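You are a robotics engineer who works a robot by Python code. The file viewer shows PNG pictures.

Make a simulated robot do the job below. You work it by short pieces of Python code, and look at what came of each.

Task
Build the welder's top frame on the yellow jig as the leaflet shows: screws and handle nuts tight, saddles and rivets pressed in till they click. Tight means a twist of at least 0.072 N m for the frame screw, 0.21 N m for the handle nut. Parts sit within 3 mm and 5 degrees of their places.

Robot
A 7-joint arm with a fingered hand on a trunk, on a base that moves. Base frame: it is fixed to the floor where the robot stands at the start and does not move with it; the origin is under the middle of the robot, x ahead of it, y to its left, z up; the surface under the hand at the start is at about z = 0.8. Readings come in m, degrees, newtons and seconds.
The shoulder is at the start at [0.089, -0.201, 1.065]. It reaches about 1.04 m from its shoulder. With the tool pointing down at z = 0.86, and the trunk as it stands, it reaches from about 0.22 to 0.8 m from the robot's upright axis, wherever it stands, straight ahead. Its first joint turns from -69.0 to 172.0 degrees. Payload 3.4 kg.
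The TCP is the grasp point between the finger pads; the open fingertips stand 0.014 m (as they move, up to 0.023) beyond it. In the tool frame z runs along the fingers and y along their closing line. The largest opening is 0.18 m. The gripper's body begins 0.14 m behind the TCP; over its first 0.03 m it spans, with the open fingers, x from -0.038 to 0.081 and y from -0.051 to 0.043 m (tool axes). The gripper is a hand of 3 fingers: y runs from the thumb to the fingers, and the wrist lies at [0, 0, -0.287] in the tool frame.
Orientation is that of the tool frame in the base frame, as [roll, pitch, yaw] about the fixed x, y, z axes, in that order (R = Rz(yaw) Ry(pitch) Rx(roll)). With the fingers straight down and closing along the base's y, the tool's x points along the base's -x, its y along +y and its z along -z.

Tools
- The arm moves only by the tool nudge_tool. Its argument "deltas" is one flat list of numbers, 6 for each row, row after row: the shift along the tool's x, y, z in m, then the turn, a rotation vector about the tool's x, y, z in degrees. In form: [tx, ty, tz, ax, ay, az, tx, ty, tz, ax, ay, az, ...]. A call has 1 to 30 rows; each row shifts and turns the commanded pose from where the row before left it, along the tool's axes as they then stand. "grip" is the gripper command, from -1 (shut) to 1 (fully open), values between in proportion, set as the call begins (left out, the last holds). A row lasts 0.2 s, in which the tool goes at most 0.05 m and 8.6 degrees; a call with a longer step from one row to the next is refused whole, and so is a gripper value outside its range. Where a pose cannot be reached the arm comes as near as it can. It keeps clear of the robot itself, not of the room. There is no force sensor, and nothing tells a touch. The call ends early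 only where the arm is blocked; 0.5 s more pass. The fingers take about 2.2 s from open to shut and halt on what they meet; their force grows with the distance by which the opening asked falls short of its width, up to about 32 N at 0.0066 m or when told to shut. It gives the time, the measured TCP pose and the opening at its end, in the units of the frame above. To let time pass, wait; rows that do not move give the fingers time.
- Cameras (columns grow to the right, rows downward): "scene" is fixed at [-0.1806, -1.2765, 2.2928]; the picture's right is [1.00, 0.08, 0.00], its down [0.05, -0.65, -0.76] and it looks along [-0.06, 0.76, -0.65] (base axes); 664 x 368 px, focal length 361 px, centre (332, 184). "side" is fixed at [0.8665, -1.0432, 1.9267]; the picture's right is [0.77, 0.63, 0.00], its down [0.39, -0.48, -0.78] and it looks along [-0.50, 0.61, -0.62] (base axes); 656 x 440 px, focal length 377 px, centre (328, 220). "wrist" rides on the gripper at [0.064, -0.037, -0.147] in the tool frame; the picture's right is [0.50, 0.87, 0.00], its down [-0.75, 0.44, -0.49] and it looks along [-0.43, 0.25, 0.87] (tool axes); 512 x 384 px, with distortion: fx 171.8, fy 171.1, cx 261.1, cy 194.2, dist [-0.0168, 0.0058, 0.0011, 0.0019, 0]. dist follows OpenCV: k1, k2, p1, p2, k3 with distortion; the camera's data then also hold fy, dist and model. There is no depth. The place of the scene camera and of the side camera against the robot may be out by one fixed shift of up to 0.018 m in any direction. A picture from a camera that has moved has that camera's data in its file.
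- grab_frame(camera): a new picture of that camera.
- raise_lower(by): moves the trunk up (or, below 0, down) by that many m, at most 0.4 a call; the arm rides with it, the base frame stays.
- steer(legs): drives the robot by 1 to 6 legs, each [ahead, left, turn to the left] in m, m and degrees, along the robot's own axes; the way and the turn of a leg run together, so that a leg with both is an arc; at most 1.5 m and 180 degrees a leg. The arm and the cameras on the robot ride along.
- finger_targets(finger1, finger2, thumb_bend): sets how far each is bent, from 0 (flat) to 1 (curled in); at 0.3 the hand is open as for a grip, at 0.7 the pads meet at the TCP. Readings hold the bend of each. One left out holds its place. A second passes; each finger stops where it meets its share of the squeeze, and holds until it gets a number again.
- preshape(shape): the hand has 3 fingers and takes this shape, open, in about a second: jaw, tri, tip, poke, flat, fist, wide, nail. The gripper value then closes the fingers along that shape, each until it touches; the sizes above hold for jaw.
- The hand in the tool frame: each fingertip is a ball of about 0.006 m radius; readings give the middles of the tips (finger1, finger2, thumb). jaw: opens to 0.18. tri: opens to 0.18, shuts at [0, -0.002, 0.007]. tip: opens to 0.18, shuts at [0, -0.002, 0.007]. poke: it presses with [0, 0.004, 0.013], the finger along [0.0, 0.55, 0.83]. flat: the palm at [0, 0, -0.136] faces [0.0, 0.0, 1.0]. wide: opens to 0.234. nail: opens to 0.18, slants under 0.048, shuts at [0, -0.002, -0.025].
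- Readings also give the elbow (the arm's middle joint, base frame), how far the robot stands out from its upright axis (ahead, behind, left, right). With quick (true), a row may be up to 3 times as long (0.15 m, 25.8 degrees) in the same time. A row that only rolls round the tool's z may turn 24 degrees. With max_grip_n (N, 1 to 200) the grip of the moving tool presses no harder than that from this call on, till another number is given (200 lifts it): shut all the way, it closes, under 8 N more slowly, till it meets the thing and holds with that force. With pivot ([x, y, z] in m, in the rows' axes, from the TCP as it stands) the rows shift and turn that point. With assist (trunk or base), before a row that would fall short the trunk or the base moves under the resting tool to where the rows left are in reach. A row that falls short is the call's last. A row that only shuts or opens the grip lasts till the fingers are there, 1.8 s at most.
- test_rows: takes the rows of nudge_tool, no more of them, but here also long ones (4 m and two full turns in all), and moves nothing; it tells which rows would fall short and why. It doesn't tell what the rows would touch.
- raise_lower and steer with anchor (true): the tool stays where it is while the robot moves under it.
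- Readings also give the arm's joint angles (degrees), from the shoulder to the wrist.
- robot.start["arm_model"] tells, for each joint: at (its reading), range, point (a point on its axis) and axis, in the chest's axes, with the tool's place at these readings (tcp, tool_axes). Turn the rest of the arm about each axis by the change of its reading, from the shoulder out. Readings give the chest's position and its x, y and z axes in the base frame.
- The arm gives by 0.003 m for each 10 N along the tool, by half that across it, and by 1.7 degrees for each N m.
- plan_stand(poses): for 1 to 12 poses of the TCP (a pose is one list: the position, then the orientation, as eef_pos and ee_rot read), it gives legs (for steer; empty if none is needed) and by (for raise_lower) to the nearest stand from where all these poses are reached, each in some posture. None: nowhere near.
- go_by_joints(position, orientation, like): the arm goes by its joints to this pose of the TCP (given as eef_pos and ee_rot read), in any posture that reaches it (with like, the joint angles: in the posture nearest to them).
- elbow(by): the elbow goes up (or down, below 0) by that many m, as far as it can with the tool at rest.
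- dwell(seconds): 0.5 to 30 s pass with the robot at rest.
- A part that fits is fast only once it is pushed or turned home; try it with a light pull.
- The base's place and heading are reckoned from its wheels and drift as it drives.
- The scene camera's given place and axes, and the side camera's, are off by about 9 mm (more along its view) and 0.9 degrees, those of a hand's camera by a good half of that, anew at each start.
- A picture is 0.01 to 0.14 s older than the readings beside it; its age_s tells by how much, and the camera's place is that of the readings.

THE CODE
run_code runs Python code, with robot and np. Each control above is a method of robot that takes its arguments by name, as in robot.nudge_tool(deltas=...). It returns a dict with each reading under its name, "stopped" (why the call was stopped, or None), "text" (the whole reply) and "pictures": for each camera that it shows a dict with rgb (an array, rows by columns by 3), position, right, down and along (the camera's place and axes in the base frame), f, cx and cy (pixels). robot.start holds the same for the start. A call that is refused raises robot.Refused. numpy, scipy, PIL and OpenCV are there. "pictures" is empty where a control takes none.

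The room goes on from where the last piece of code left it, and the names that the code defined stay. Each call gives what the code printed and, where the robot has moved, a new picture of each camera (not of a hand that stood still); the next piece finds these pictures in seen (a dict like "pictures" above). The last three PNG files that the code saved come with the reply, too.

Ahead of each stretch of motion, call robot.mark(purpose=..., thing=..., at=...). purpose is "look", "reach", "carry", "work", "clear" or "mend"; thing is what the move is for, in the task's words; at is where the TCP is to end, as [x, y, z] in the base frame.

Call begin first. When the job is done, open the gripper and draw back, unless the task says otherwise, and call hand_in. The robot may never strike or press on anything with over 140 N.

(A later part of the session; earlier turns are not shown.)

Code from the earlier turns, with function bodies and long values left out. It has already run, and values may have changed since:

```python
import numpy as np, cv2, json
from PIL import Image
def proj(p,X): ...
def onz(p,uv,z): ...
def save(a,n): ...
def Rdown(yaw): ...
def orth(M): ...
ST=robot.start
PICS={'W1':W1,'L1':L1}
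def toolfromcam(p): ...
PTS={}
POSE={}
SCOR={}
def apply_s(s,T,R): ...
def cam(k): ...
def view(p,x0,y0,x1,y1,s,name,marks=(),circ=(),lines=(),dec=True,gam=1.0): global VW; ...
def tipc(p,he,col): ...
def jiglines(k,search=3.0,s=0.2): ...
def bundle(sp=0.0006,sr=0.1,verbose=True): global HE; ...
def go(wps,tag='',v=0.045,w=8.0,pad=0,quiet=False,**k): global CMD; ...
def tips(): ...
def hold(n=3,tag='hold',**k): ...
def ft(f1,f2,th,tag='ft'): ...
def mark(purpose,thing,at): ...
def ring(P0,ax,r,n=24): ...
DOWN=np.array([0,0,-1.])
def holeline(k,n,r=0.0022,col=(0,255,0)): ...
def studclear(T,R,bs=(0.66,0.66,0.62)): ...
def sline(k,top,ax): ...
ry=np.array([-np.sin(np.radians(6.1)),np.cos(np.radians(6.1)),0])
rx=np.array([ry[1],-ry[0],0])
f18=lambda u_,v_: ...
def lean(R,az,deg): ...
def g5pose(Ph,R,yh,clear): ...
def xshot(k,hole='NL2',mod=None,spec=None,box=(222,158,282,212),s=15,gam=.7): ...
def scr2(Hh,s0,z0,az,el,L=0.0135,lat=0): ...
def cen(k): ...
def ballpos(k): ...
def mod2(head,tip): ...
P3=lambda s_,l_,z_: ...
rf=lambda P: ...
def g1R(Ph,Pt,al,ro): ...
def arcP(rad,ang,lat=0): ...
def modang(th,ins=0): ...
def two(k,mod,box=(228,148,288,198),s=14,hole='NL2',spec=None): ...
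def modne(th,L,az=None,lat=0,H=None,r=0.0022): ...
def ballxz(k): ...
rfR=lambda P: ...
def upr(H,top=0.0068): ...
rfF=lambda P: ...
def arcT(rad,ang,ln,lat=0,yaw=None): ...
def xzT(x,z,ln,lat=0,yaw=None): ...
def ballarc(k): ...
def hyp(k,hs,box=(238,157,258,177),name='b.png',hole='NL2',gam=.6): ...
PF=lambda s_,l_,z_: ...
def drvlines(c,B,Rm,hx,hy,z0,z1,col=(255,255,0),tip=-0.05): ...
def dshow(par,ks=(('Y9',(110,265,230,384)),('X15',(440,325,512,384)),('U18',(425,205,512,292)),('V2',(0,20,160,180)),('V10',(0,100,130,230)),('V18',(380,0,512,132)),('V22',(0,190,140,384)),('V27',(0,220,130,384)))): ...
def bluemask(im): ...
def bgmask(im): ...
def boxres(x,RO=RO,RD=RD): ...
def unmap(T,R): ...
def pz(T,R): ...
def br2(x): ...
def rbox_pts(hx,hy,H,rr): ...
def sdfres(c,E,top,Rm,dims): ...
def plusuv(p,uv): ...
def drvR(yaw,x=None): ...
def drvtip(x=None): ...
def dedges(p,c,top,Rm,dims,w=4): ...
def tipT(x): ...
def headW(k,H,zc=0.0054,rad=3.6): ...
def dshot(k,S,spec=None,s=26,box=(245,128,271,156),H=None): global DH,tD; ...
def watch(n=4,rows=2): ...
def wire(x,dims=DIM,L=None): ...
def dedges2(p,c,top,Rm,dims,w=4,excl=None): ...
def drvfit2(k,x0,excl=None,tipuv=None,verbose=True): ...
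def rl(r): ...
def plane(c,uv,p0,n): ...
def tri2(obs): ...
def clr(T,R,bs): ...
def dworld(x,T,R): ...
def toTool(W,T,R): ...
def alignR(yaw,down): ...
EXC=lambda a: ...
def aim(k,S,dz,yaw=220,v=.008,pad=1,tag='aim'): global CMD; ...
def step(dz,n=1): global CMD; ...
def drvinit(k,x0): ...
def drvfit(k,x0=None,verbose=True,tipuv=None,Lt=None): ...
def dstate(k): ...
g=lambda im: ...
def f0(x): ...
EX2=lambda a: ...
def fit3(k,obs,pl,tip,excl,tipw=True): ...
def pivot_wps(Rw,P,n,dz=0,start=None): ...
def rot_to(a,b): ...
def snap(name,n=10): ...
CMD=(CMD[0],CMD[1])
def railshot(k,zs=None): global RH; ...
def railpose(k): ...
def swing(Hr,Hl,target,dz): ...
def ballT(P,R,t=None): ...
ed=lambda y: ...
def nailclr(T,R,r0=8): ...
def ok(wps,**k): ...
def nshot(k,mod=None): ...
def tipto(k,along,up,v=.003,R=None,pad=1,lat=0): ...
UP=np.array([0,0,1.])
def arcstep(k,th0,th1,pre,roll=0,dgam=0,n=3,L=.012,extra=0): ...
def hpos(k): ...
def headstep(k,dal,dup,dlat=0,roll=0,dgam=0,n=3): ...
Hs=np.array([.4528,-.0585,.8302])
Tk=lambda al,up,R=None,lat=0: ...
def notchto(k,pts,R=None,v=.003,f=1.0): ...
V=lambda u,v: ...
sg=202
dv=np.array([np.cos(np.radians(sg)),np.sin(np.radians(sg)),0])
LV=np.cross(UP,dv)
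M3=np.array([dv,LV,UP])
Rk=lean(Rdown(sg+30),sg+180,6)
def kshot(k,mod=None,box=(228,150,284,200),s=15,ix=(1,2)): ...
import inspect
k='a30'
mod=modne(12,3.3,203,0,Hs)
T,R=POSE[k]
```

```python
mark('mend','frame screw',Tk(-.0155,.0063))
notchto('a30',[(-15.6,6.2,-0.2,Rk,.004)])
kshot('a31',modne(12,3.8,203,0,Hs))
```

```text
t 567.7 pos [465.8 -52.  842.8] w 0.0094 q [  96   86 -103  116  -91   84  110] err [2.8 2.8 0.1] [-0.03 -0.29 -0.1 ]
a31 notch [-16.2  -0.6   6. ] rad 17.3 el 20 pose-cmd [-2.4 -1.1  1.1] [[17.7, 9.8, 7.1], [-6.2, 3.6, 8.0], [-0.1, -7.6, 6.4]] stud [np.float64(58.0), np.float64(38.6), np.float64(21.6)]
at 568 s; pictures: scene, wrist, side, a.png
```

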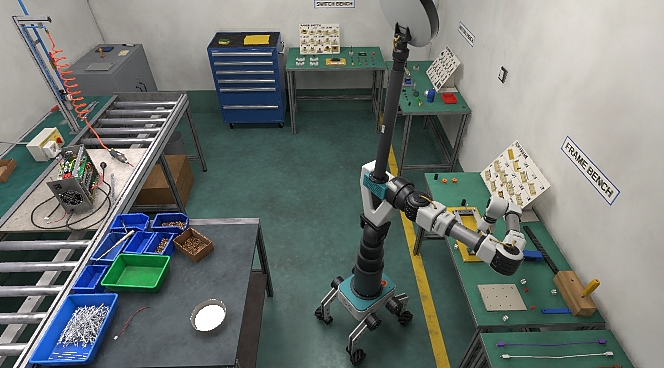

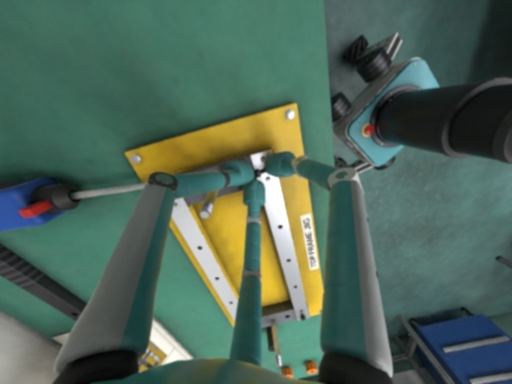

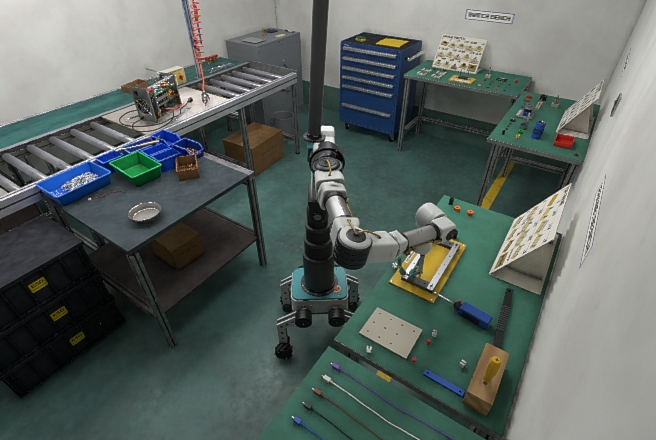

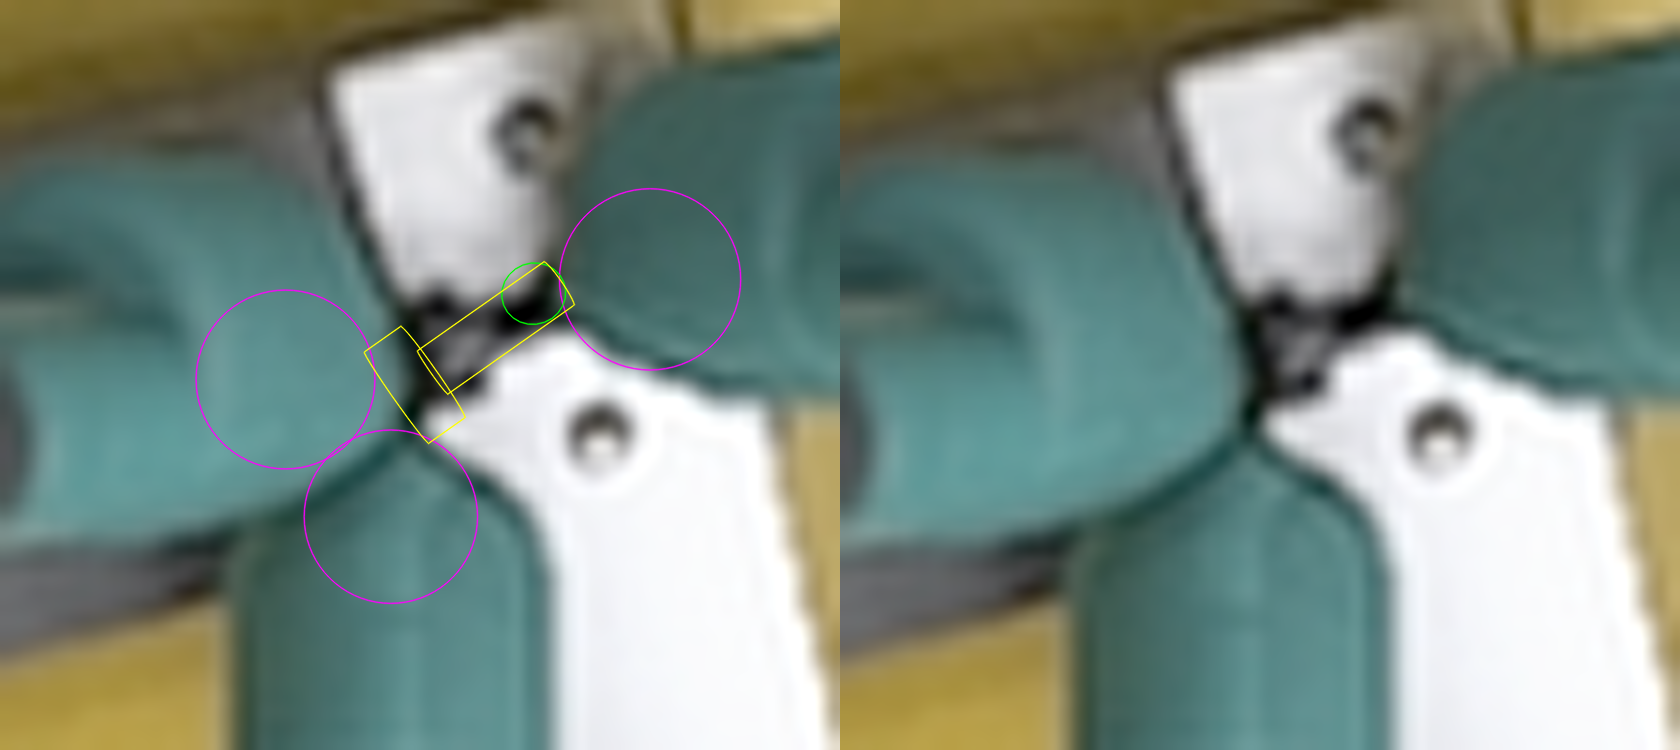

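```python
k='a31'
hyp(k,[(12,3.8,203,0,Hs),(15,5.3,203,0,Hs),(25,5,203,0,Hs)],box=(250,160,274,184),hole='NR3',name='a.png')
hyp('a30',[(12,3.3,203,0,Hs),(12,4.3,203,0,Hs),(12,4.3,198,0,Hs)],box=(250,160,274,184),hole='NR3',name='b.png')
print(np.round(np.array(PICS['a30'].get('tips',0))*1e3,1) if 'tips' in PICS['a30'] else PICS['a30'].keys())
```

```text
dict_keys(['position', 'right', 'down', 'along', 'f', 'cx', 'cy', 'fy', 'dist', 'model', 'age_s', 'rgb', 'f32', 'sd', 'st', 'pose', 'cmd', 'rd'])
at 568 s; pictures: none, as the robot has not moved
```

View a.png

```text
The path a.png is not an absolute path, it should start with `/`. Maybe you meant /a.png?
```

```python
import os
print(os.getcwd(), [ (f,os.path.getmtime(f)) for f in ('a.png','b.png')])
hyp('a31',[(12,3.8,203,0,Hs),(15,5.3,203,0,Hs),(25,5,203,0,Hs)],box=(250,160,274,184),hole='NR3',name='c.png')
print(Image.open('c.png').size)
print(PICS['a30']['st']['fingertips'],PICS['a31']['st']['fingertips'])
```

```text
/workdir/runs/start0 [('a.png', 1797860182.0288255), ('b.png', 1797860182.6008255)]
(2016, 504)
Traceback (most recent call last):
  File "code362", line 5, in <module>
    print(PICS['a30']['st']['fingertips'],PICS['a31']['st']['fingertips'])
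          ~~~~~~~~~~~~~~~~~^^^^^^^^^^^^^^
KeyError: 'fingertips'
at 568 s; pictures: none, as the robot has not moved
```

View /workdir/runs/start0/c.png

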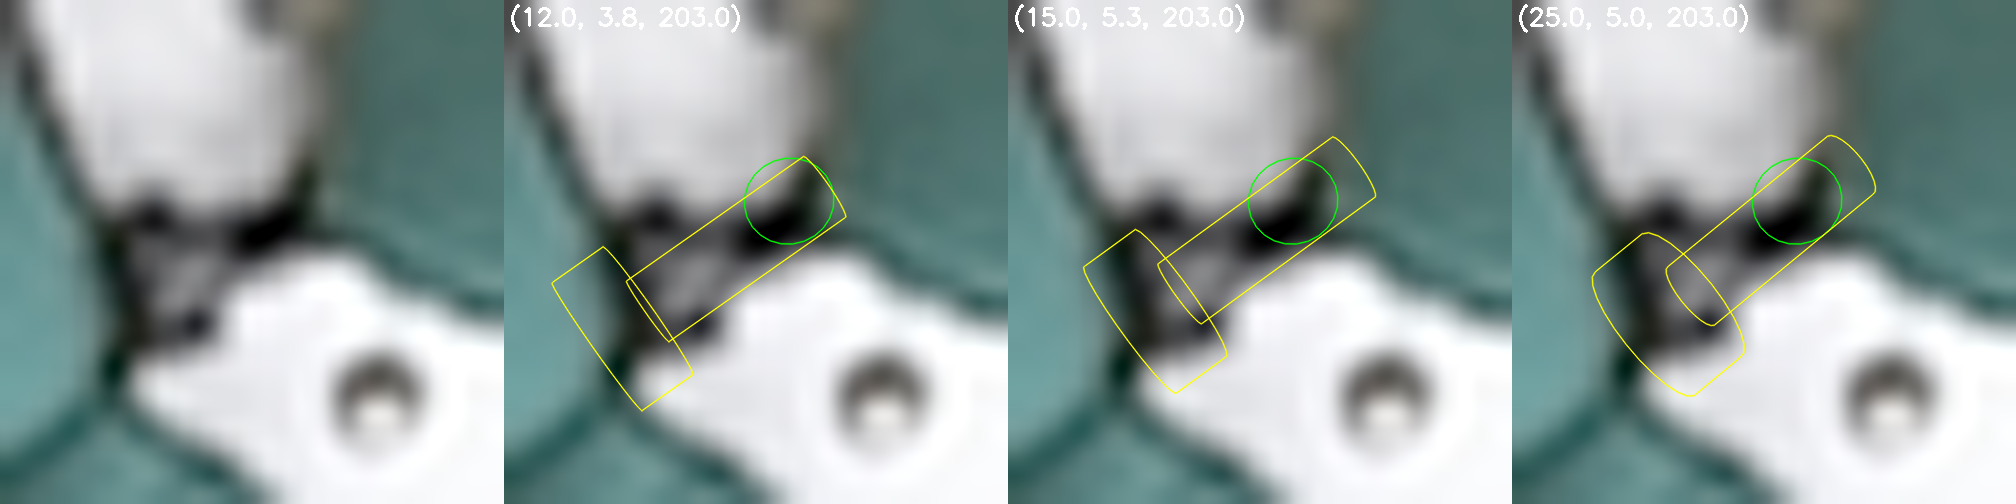

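View /workdir/runs/start0/b.png

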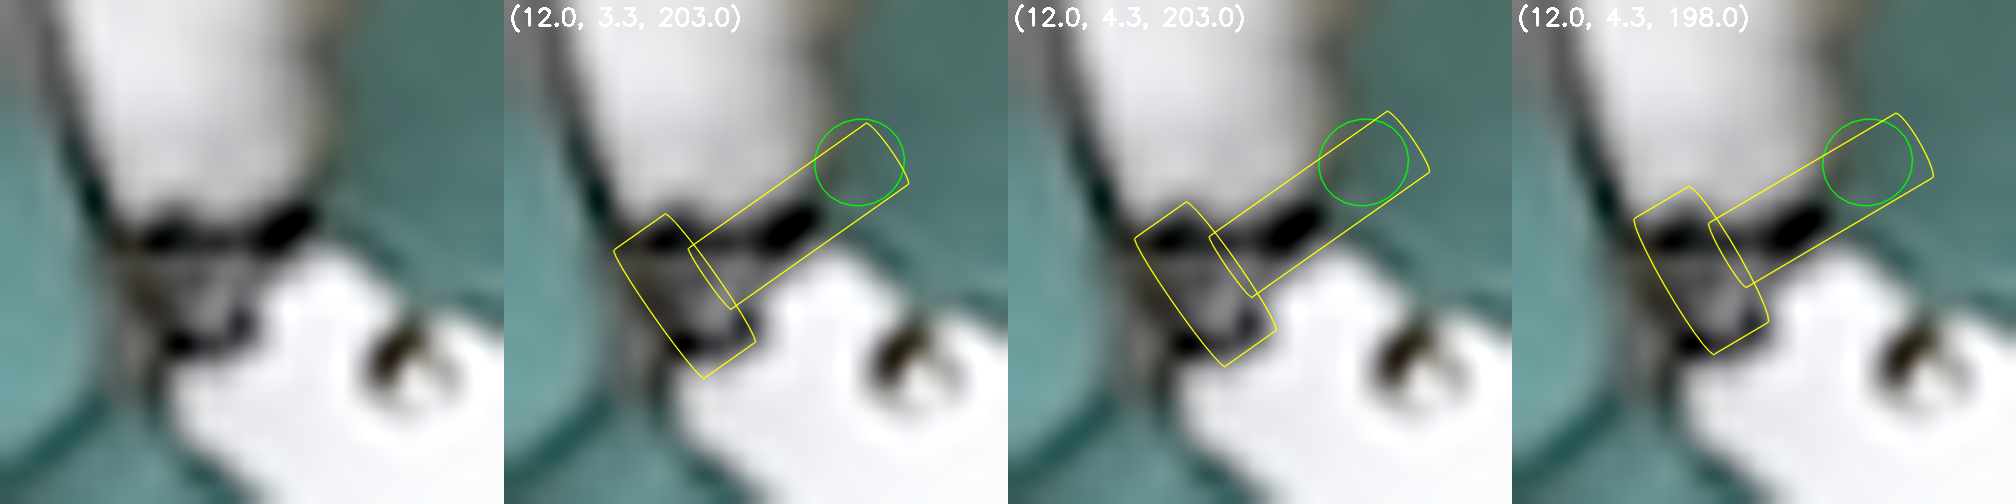

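```python
k='a31'
uv=np.array([228+(565+.5)/15-.5,150+(286+.5)/15-.5])
Hn=onz(cam(k),uv,0.8302); print(Hn*1e3,M3@(Hn-Hs)*1e3)
PTS['NR4']=Hn
hyp('a31',[(12,3.3,203,0,Hn),(12,4.3,197,0,Hn)],box=(248,155,274,184),hole='NR4',name='a.png')
save(np.hstack([view(PICS[k_],160,90,340,340,4,None,gam=.8) for k_ in ('a30','a31')]),'b.png')
```

```text
[450.57583882 -58.64254139 830.2       ] [ 2.11560328 -0.70102336  0.        ]
at 568 s; pictures: a.png, b.png
```

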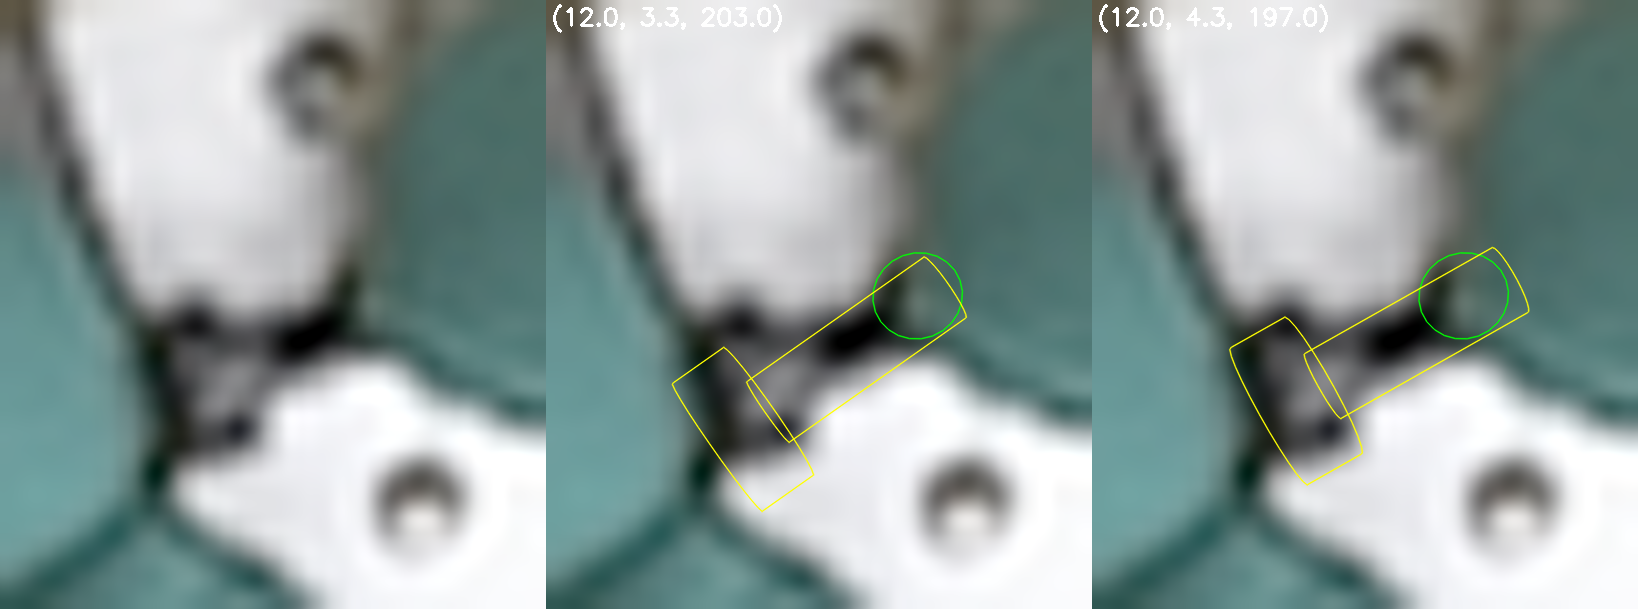

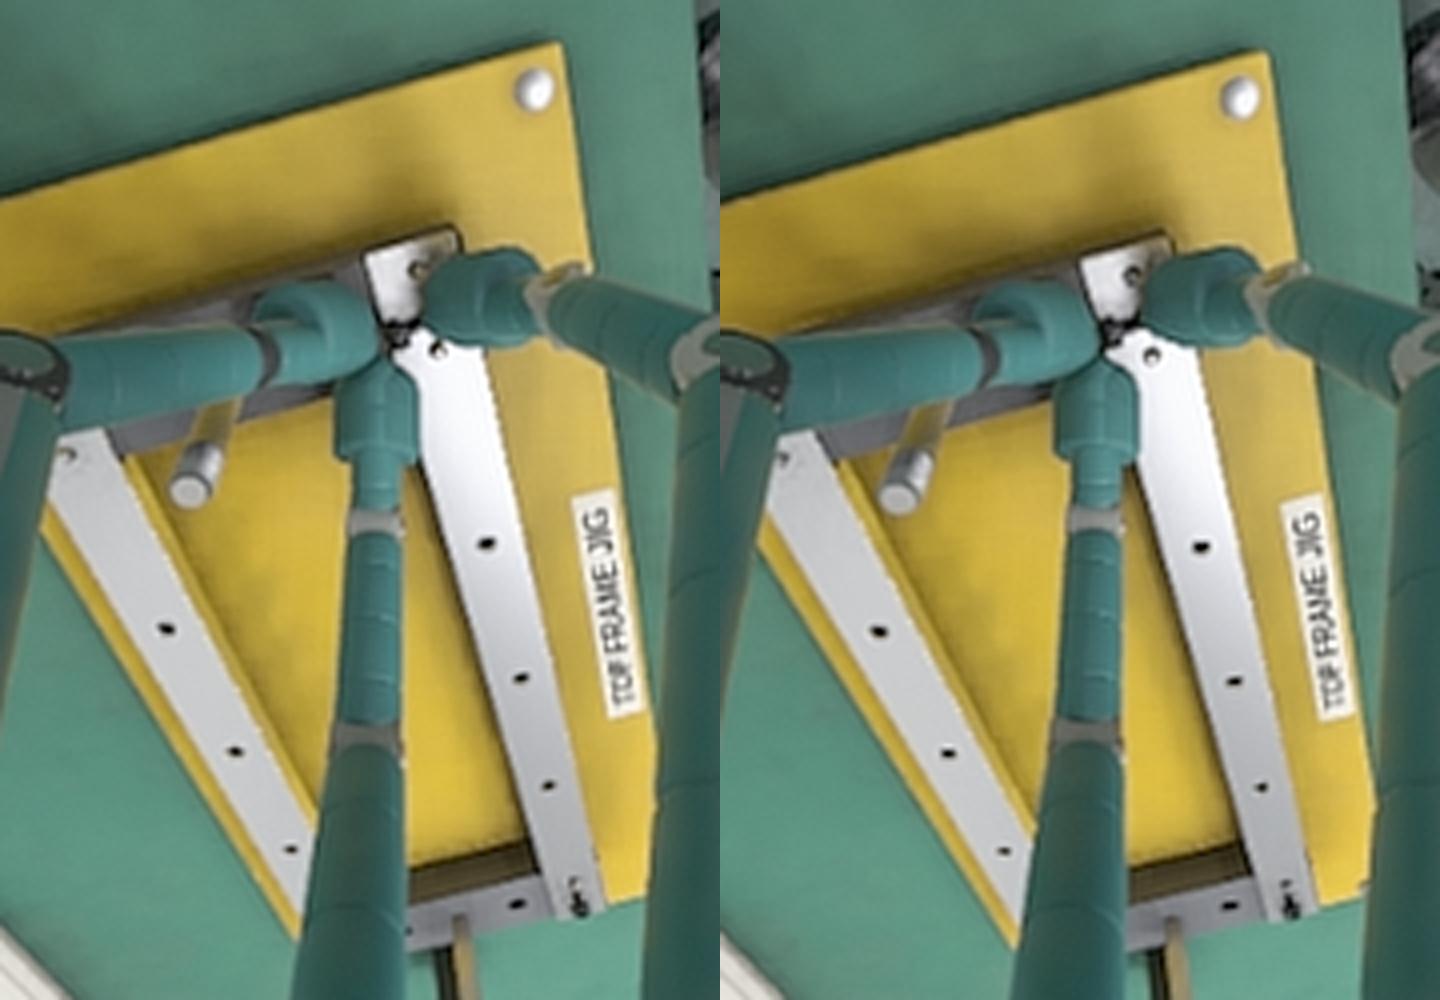

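```python
for k in ('a28','a29','a30','a31'):
    p=PICS[k]; rd=p['rd']
    try:
        f=np.array(rd['fingertips']); T,R=POSE[k]
        print(k,np.round(f*1e3,1).tolist(),[np.round(M3@(T+R@x-Hn)*1e3,1).tolist() for x in f])
    except Exception as e: print(k,e,type(rd),list(rd)[:30] if hasattr(rd,'__iter__') else rd)
```

```text
a28 [[5.8, 3.1, 7.1], [-6.6, 2.2, 6.7], [0.6, -18.9, 7.0]] [[7.1, -2.2, 10.3], [-3.0, -9.4, 10.9], [-10.5, 11.3, 14.4]]
a29 [[17.3, 10.5, 7.3], [-6.1, 3.0, 7.0], [-0.1, -7.6, 6.4]] [[7.7, -0.6, 31.0], [-16.2, -5.7, 28.8], [-16.4, 6.5, 29.4]]
a30 [[17.7, 9.8, 7.1], [-6.1, 3.0, 7.0], [-0.1, -7.6, 6.4]] [[1.6, 0.4, 8.4], [-22.3, -5.6, 6.0], [-22.5, 6.6, 6.6]]
a31 [[17.7, 9.8, 7.1], [-6.2, 3.6, 8.0], [-0.1, -7.6, 6.4]] [[5.5, 0.3, 8.5], [-18.1, -6.2, 5.2], [-18.5, 6.5, 6.8]]
at 568 s; pictures: none, as the robot has not moved
```

```python
Hs=Hn.copy()
def kshot(k,mod=None,box=(234,150,284,200),s=16,ix=(1,2)):
    snap(k,32); jiglines(k); bundle(verbose=False); T,R=POSE[k]; f=np.array(ST['fingertips']); n_=T+R@f[list(ix)].mean(0)-Hs; q=M3@n_*1e3
    PTS['NR4']=Hs
    print(k,'notch',np.round(q,1),'rad %.1f el %.0f'%(np.hypot(q[0],q[2]),np.degrees(np.arctan2(q[2],-q[0]))),'pose-cmd',np.round(M3@(T-CMD[0])*1e3,1),tips(),'stud',studclear(T,R,(.64,.7,.7))[0])
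    dw=[(proj(cam(k),ring(Hs+ry*s_*.011,DOWN,.0025)),(0,255,255)) for s_ in (1,-1)]
    save(np.hstack([view(PICS[k],*box,s,None,gam=.7,lines=holeline(k,'NR4')+dw+(sline(k,*mod) if mod else []),circ=tipc(PICS[k],None,(255,0,255))),view(PICS[k],*box,s,None,gam=.7)]),'a.png')
print(rx,ry)
notchto('a31',[(-18.3,7.2,0.9,Rk,.004),(-15.8,7.2,1.0,Rk,.004)])
kshot('a32',modne(12,4.3,197,0,Hs))
```

```text
[0.99433794 0.10626407 0.        ] [-0.10626407  0.99433794  0.        ]
t 569.0 pos [464.  -54.4 844.4] w 0.0093 q [  96   86 -102  117  -91   84  110] err [3.2 2.  1. ] [ 0.13 -0.41 -0.2 ]
Traceback (most recent call last):
  File "code365", line 10, in <module>
    kshot('a32',modne(12,4.3,197,0,Hs))
    ~~~~~^^^^^^^^^^^^^^^^^^^^^^^^^^^^^^
  File "code365", line 3, in kshot
    snap(k,32); jiglines(k); bundle(verbose=False); T,R=POSE[k]; f=np.array(ST['fingertips']); n_=T+R@f[list(ix)].mean(0)-Hs; q=M3@n_*1e3
                ~~~~~~~~^^^
  File "code64", line 4, in jiglines
    c=cam(k); Q=[PTS[n] for n in JN]; msg=''
  File "code19", line 67, in cam
    T,R=rd(p); s=STAND.get(k,'A')
        ~~^^^
TypeError: 'dict' object is not callable
at 569 s; pictures: scene, wrist, side
```

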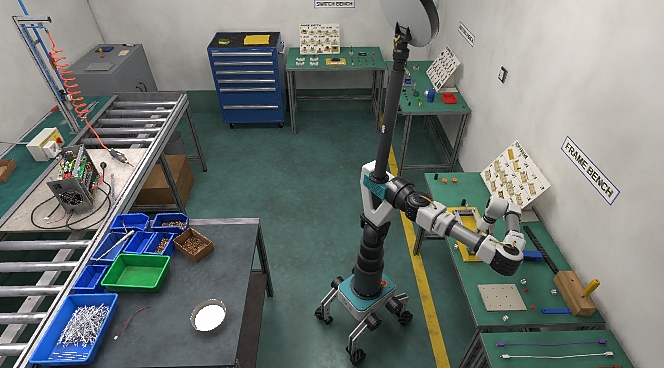

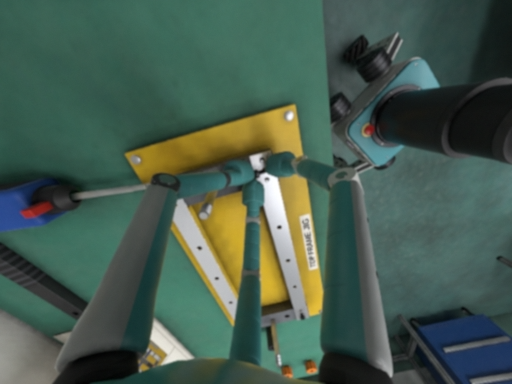

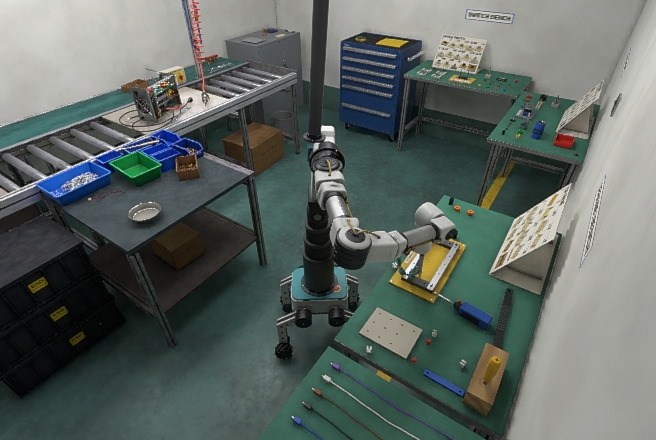

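```python
import linecache,re
SRC={n:''.join(v[2]) for n,v in linecache.cache.items() if n.startswith('code') and len(v)==4}
print(len(SRC))
for n,s_ in SRC.items():
    for m in re.finditer(r'^(def rd\(.*|rd\s*=\s*lambda.*)$',s_,re.M): print(n,s_[m.start():m.start()+400].split('\ndef')[0])
```

```text
367
code19 def rd(p):
    T1,R1=p['pose']; T2,R2=toolfromcam(p)
    return (T1+T2)/2, orth(R1+R2)
HE=np.zeros(6); PTS={}; POSE={}; PRI={}; STAND={}; SCOR={}
EXTRA=[]
at 569 s; pictures: none, as the robot has not moved
```

```python
def rd(p):
    T1,R1=p['pose']; T2,R2=toolfromcam(p)
    return (T1+T2)/2, orth(R1+R2)
FUNCS={n:v for n,v in globals().items() if inspect.isfunction(v)}
print(sorted(FUNCS))
kshot('a32',modne(12,4.3,197,0,Hs))
```

```text
['EX2', 'EXC', 'P3', 'PF', 'RPY', 'Rdown', 'Rtilt', 'Rz', 'Tk', 'V', 'VW', 'VW1', '_old', 'aim', 'alignR', 'apply_s', 'arc', 'arcP', 'arcT', 'arcgo', 'arcpt', 'arcstep', 'auto', 'avg', 'ballT', 'ballarc', 'ballpol', 'ballpos', 'ballxz', 'bgmask', 'blob', 'bluemask', 'boxres', 'br2', 'brief', 'bundle', 'c5', 'cam', 'camof', 'cen', 'clr', 'corner', 'crop', 'dc', 'deconv', 'dedges', 'dedges2', 'drvR', 'drvfit', 'drvfit2', 'drvinit', 'drvlines', 'drvtip', 'dshot', 'dshow', 'dstate', 'dworld', 'ed', 'edgepts', 'eqz', 'f0', 'f18', 'fit3', 'fitline', 'fk', 'flat', 'fline', 'fr', 'ft', 'g', 'g1R', 'g1pose', 'g5pose', 'gn', 'go', 'grip', 'gv', 'headW', 'headfit', 'headstep', 'hold', 'holeline', 'hpos', 'hyp', 'ik', 'inhand', 'jigguess', 'jiglines', 'jigobs', 'keep', 'kshot', 'lX', 'leafpose', 'leafrect', 'lean', 'least_squares', 'leg_to', 'lineres', 'locate', 'lookR', 'lshot', 'lying', 'map_coordinates', 'mark', 'match', 'mkrows', 'mod2', 'modang', 'modne', 'mpose', 'nailclr', 'notchto', 'nshot', 'ob', 'ok', 'onplane', 'ontool', 'onz',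 'orth', 'pinlines', 'pinparts', 'pivot_wps', 'plane', 'plusuv', 'pnp', 'pose', 'proj', 'pshot', 'pz', 'quadrect', 'railR', 'railfit', 'railpose', 'railshot', 'railtarget', 'ray', 'rbox_pts', 'rd', 'rect', 'rf', 'rfF', 'rfR', 'ring', 'rl', 'rodr', 'rot_to', 'save', 'scr', 'scr2', 'sdfres', 'servo', 'sharp', 'shift', 'shot', 'showpts', 'sil', 'silres', 'simpath', 'sline', 'snap', 'step', 'studclear', 'swing', 'test', 'thpos', 'thz', 'tipT', 'tipc', 'tips', 'tipto', 'toTool', 'toolcam', 'toolfor', 'toolfromcam', 'tri', 'tri2', 'two', 'unmap', 'upr', 'ushot', 'ushow', 'v13', 'v15', 'v16', 'v4', 'v4r', 'v6', 'v7', 'v8', 'v9', 'view', 'w4', 'watch', 'wire', 'wr', 'x3', 'xshot', 'xzT', 'yawv', 'zoom']
a32 notch [-17.1   0.7   6.3] rad 18.2 el 20 pose-cmd [-3.3 -1.2  1.3] [[17.7, 9.8, 7.1], [-6.7, 2.9, 7.9], [-0.4, -7.2, 7.6]] stud [np.float64(59.4), np.float64(39.6), np.float64(23.4)]
at 569 s; pictures: a.png
```

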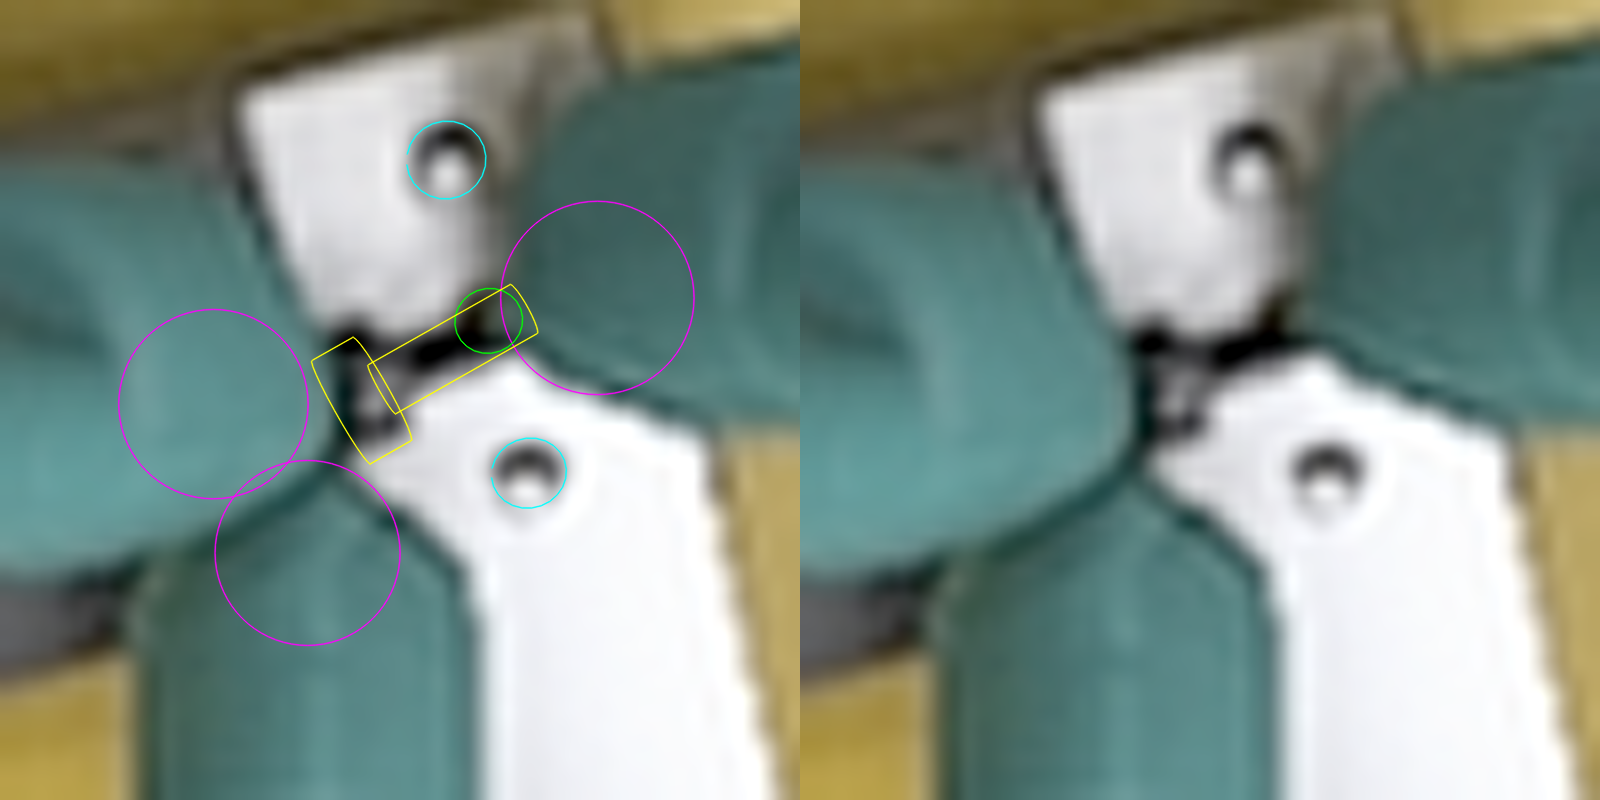

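```python
notchto('a32',[(-15.0,7.4,1.0,Rk,.004),(-13.5,9.4,0.8,Rk,.005),(-11.5,11.6,0.5,Rk,.005)])
kshot('a33',modne(42,3.3,199,0,Hs))
```

```text
t 570.3 pos [461.  -55.8 847. ] w 0.0087 q [  96   87 -102  118  -91   85  111] err [ 5.2  2.2 -0.6] [ 0.07 -0.49 -0.09]
a33 notch [-15.2   1.    8.2] rad 17.3 el 28 pose-cmd [-5.  -0.  -0.4] [[17.7, 9.8, 7.1], [-10.4, 0.6, 9.7], [0.0, -6.0, 6.9]] stud [np.float64(62.7), np.float64(42.0), np.float64(26.6)]
at 570 s; pictures: scene, wrist, side, a.png
```

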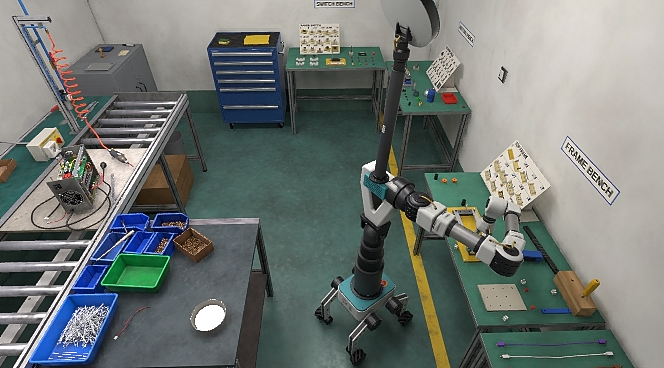

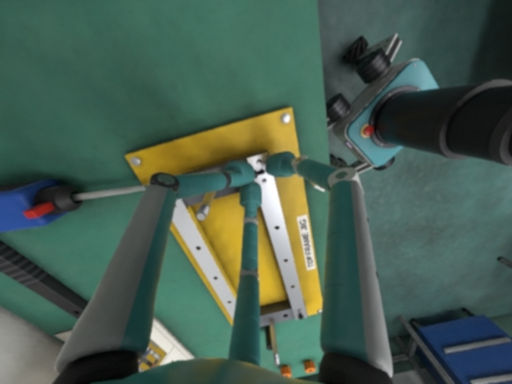

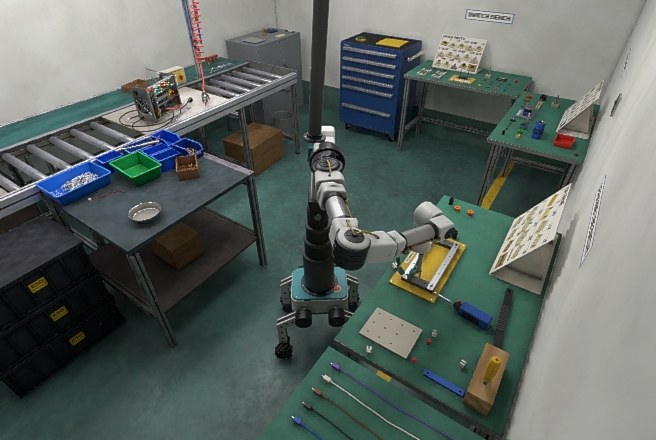

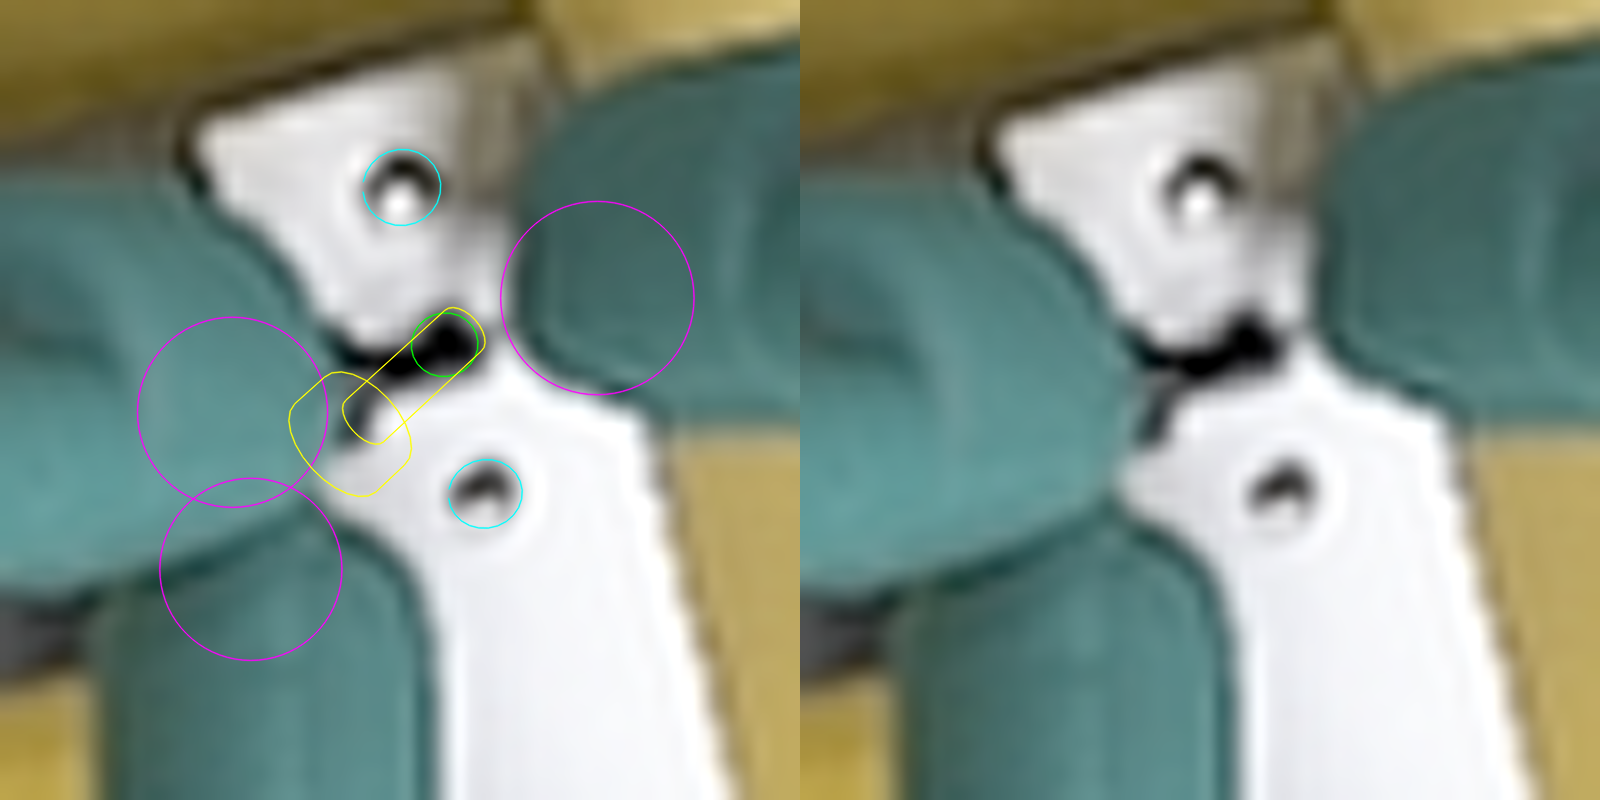

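```python
ims=[view(PICS[k_],240,160,272,192,16,None,gam=g_,dec=d_) for g_,d_ in ((1.0,True),(2.2,False)) for k_ in ('a30','a32','a33')]
save(np.vstack([np.hstack(ims[:3]),np.hstack(ims[3:])]),'a.png')
for k in ('a30','a31','a32','a33'):
    p=PICS[k]; f=np.array(p['rd']['fingertips']); T,R=POSE[k]; Tr,Rr=apply_s(SCOR['B'],*p['pose'])
    print(k,p['rd']['bend'],[np.round(M3@(T+R@x-Hs)*1e3,1).tolist() for x in f],np.round((T-Tr)*1e3,1))
view(PICS['a33'],130,90,400,384,4,'b.png',gam=.8)
```

```text
a30 [0.64, 0.7, 0.7] [[1.6, 0.4, 8.4], [-22.3, -5.6, 6.0], [-22.5, 6.6, 6.6]] [-0.6 -0.5 -0.1]
a31 [0.64, 0.7, 0.7] [[5.5, 0.3, 8.5], [-18.1, -6.2, 5.2], [-18.5, 6.5, 6.8]] [-1.  -0.9  0.9]
a32 [0.64, 0.69, 0.7] [[7.1, 0.9, 9.3], [-17.3, -5.3, 6.1], [-16.8, 6.6, 6.5]] [-0.5  0.3  0.2]
a33 [0.64, 0.68, 0.7] [[10.7, 1.6, 11.9], [-17.9, -4.4, 6.5], [-12.5, 6.5, 9.9]] [-0.5 -0.2  0.3]
at 570 s; pictures: a.png, b.png
```

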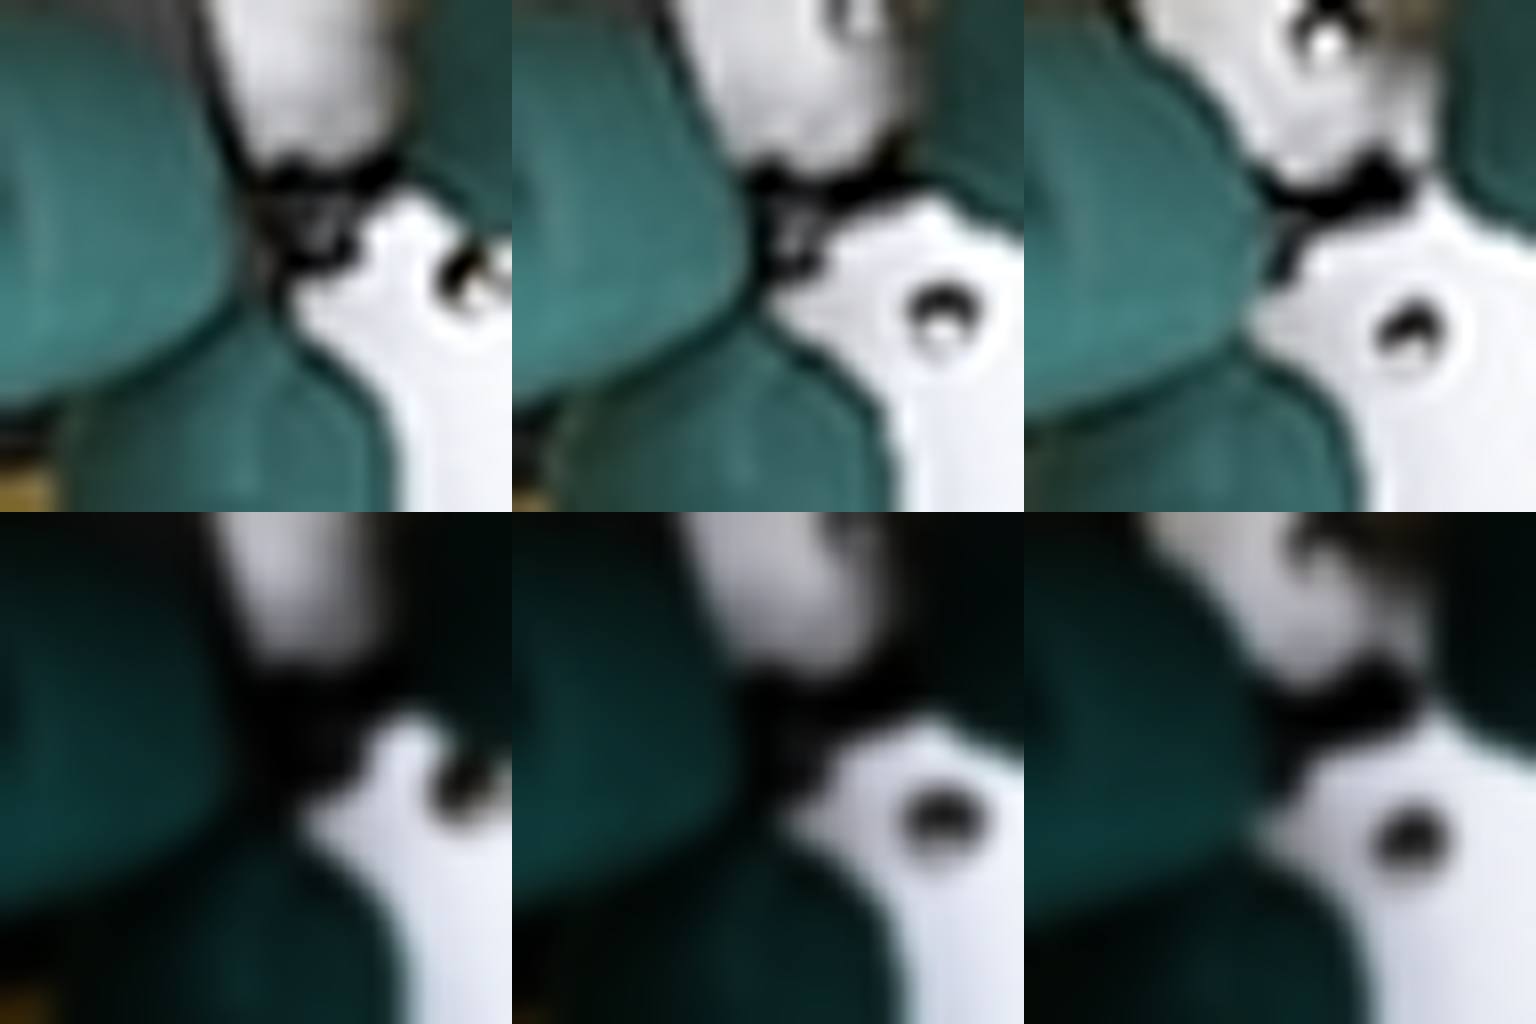

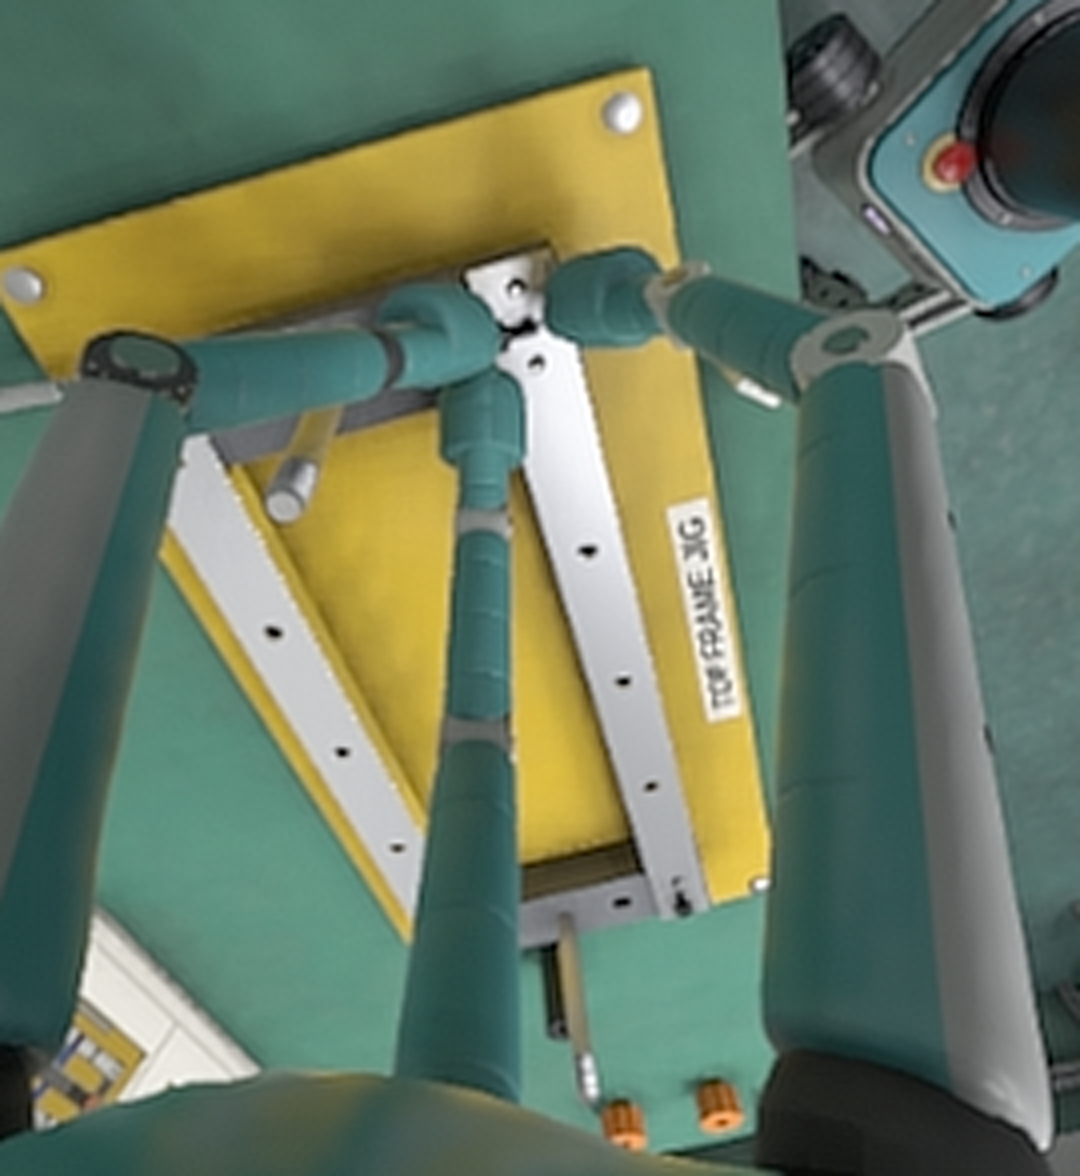

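```python
SRC={n:''.join(v[2]) for n,v in linecache.cache.items() if n.startswith('code') and len(v)==4}
sg=195.; dv=np.array([np.cos(np.radians(sg)),np.sin(np.radians(sg)),0]); LV=np.cross([0,0,1],dv); M3=np.array([dv,LV,[0,0,1.]])
print(LV)
nt=np.array([0,-0.0060,0.0069])
T,R=POSE['a33']; print(np.round(M3@(T+R@nt-Hs)*1e3,1))
Rk2=lean(Rdown(238),15,6)
for p_ in ((-20.5,7.3),(-17,7.3),(-10,13)): print(np.array(studclear(Tk(p_[0]*1e-3,p_[1]*1e-3,Rk2),Rk2,(.64,.64,.7))[0]),np.array(studclear(Tk(p_[0]*1e-3,p_[1]*1e-3,Rk),Rk,(.64,.64,.7))[0]))
print(np.array(studclear(*POSE['a30'],(.64,.7,.7))[0]))
```

```text
[ 0.25881905 -0.96592583  0.        ]
[-13.2   4.9   9.9]
[55.8 43.4 15.3] [56.  41.6 17.6]
[59.2 46.  17.6] [59.5 44.  20.1]
[66.2 51.4 22.3] [66.4 49.3 25.1]
[54.1 35.4 18.5]
at 570 s; pictures: none, as the robot has not moved
```

```python
def kshot(k,mod=None,box=(234,150,284,200),s=16,ix=(2,)):
    snap(k,32); jiglines(k); bundle(verbose=False); T,R=POSE[k]; f=np.array(ST['fingertips']); n_=T+R@f[list(ix)].mean(0)-Hs; q=M3@n_*1e3
    PTS['NR4']=Hs
    print(k,'ball',np.round(q,1),'O-rad %.1f el %.0f'%(np.hypot(q[0]-2.2,q[2]+.4),np.degrees(np.arctan2(q[2]+.4,2.2-q[0]))),'pose-cmd',np.round(M3@(T-CMD[0])*1e3,1),tips(),'stud',studclear(T,R,(.64,.64,.7))[0])
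    dw=[(proj(cam(k),ring(Hs+ry*s_*.011,DOWN,.0025)),(0,255,255)) for s_ in (1,-1)]
    save(np.hstack([view(PICS[k],*box,s,None,gam=.7,lines=holeline(k,'NR4')+dw+(sline(k,*mod) if mod else []),circ=tipc(PICS[k],None,(255,0,255))),view(PICS[k],*box,s,None,gam=.7)]),'a.png')
mark('mend','frame screw',Tk(-.0198,.0073))
ft(0.64,0.64,0.70)
notchto('a33',[(-14.3,12,5.3,Rk,.006),(-19.8,10.5,2.5,Rk,.008),(-19.8,7.3,0.3,Rk,.005)],f=.45)
kshot('a34',modne(12,3.8,sg,0,Hs))
```

```text
t 571.7 None w 0.0093 bend [0.64, 0.64, 0.7] tips [[17.7, 9.8, 7.1], [-17.5, 4.9, 9.8], [0.9, -7.0, 8.8]] err [ 2.5  2.2 -0.9]
t 572.8 pos [464.8 -49.6 845.8] w 0.0089 q [  96   86 -102  116  -90   84  111] err [1.1 1.1 1. ] [-0.05 -0.14 -0.11]
a34 ball [-18.8  -0.8   7.5] O-rad 22.4 el 21 pose-cmd [-0.7 -0.9  0.6] [[17.7, 9.8, 7.1], [-17.7, 8.1, 7.4], [-0.8, -5.9, 7.5]] stud [np.float64(58.3), np.float64(43.3), np.float64(19.0)]
at 573 s; pictures: scene, wrist, side, a.png
```

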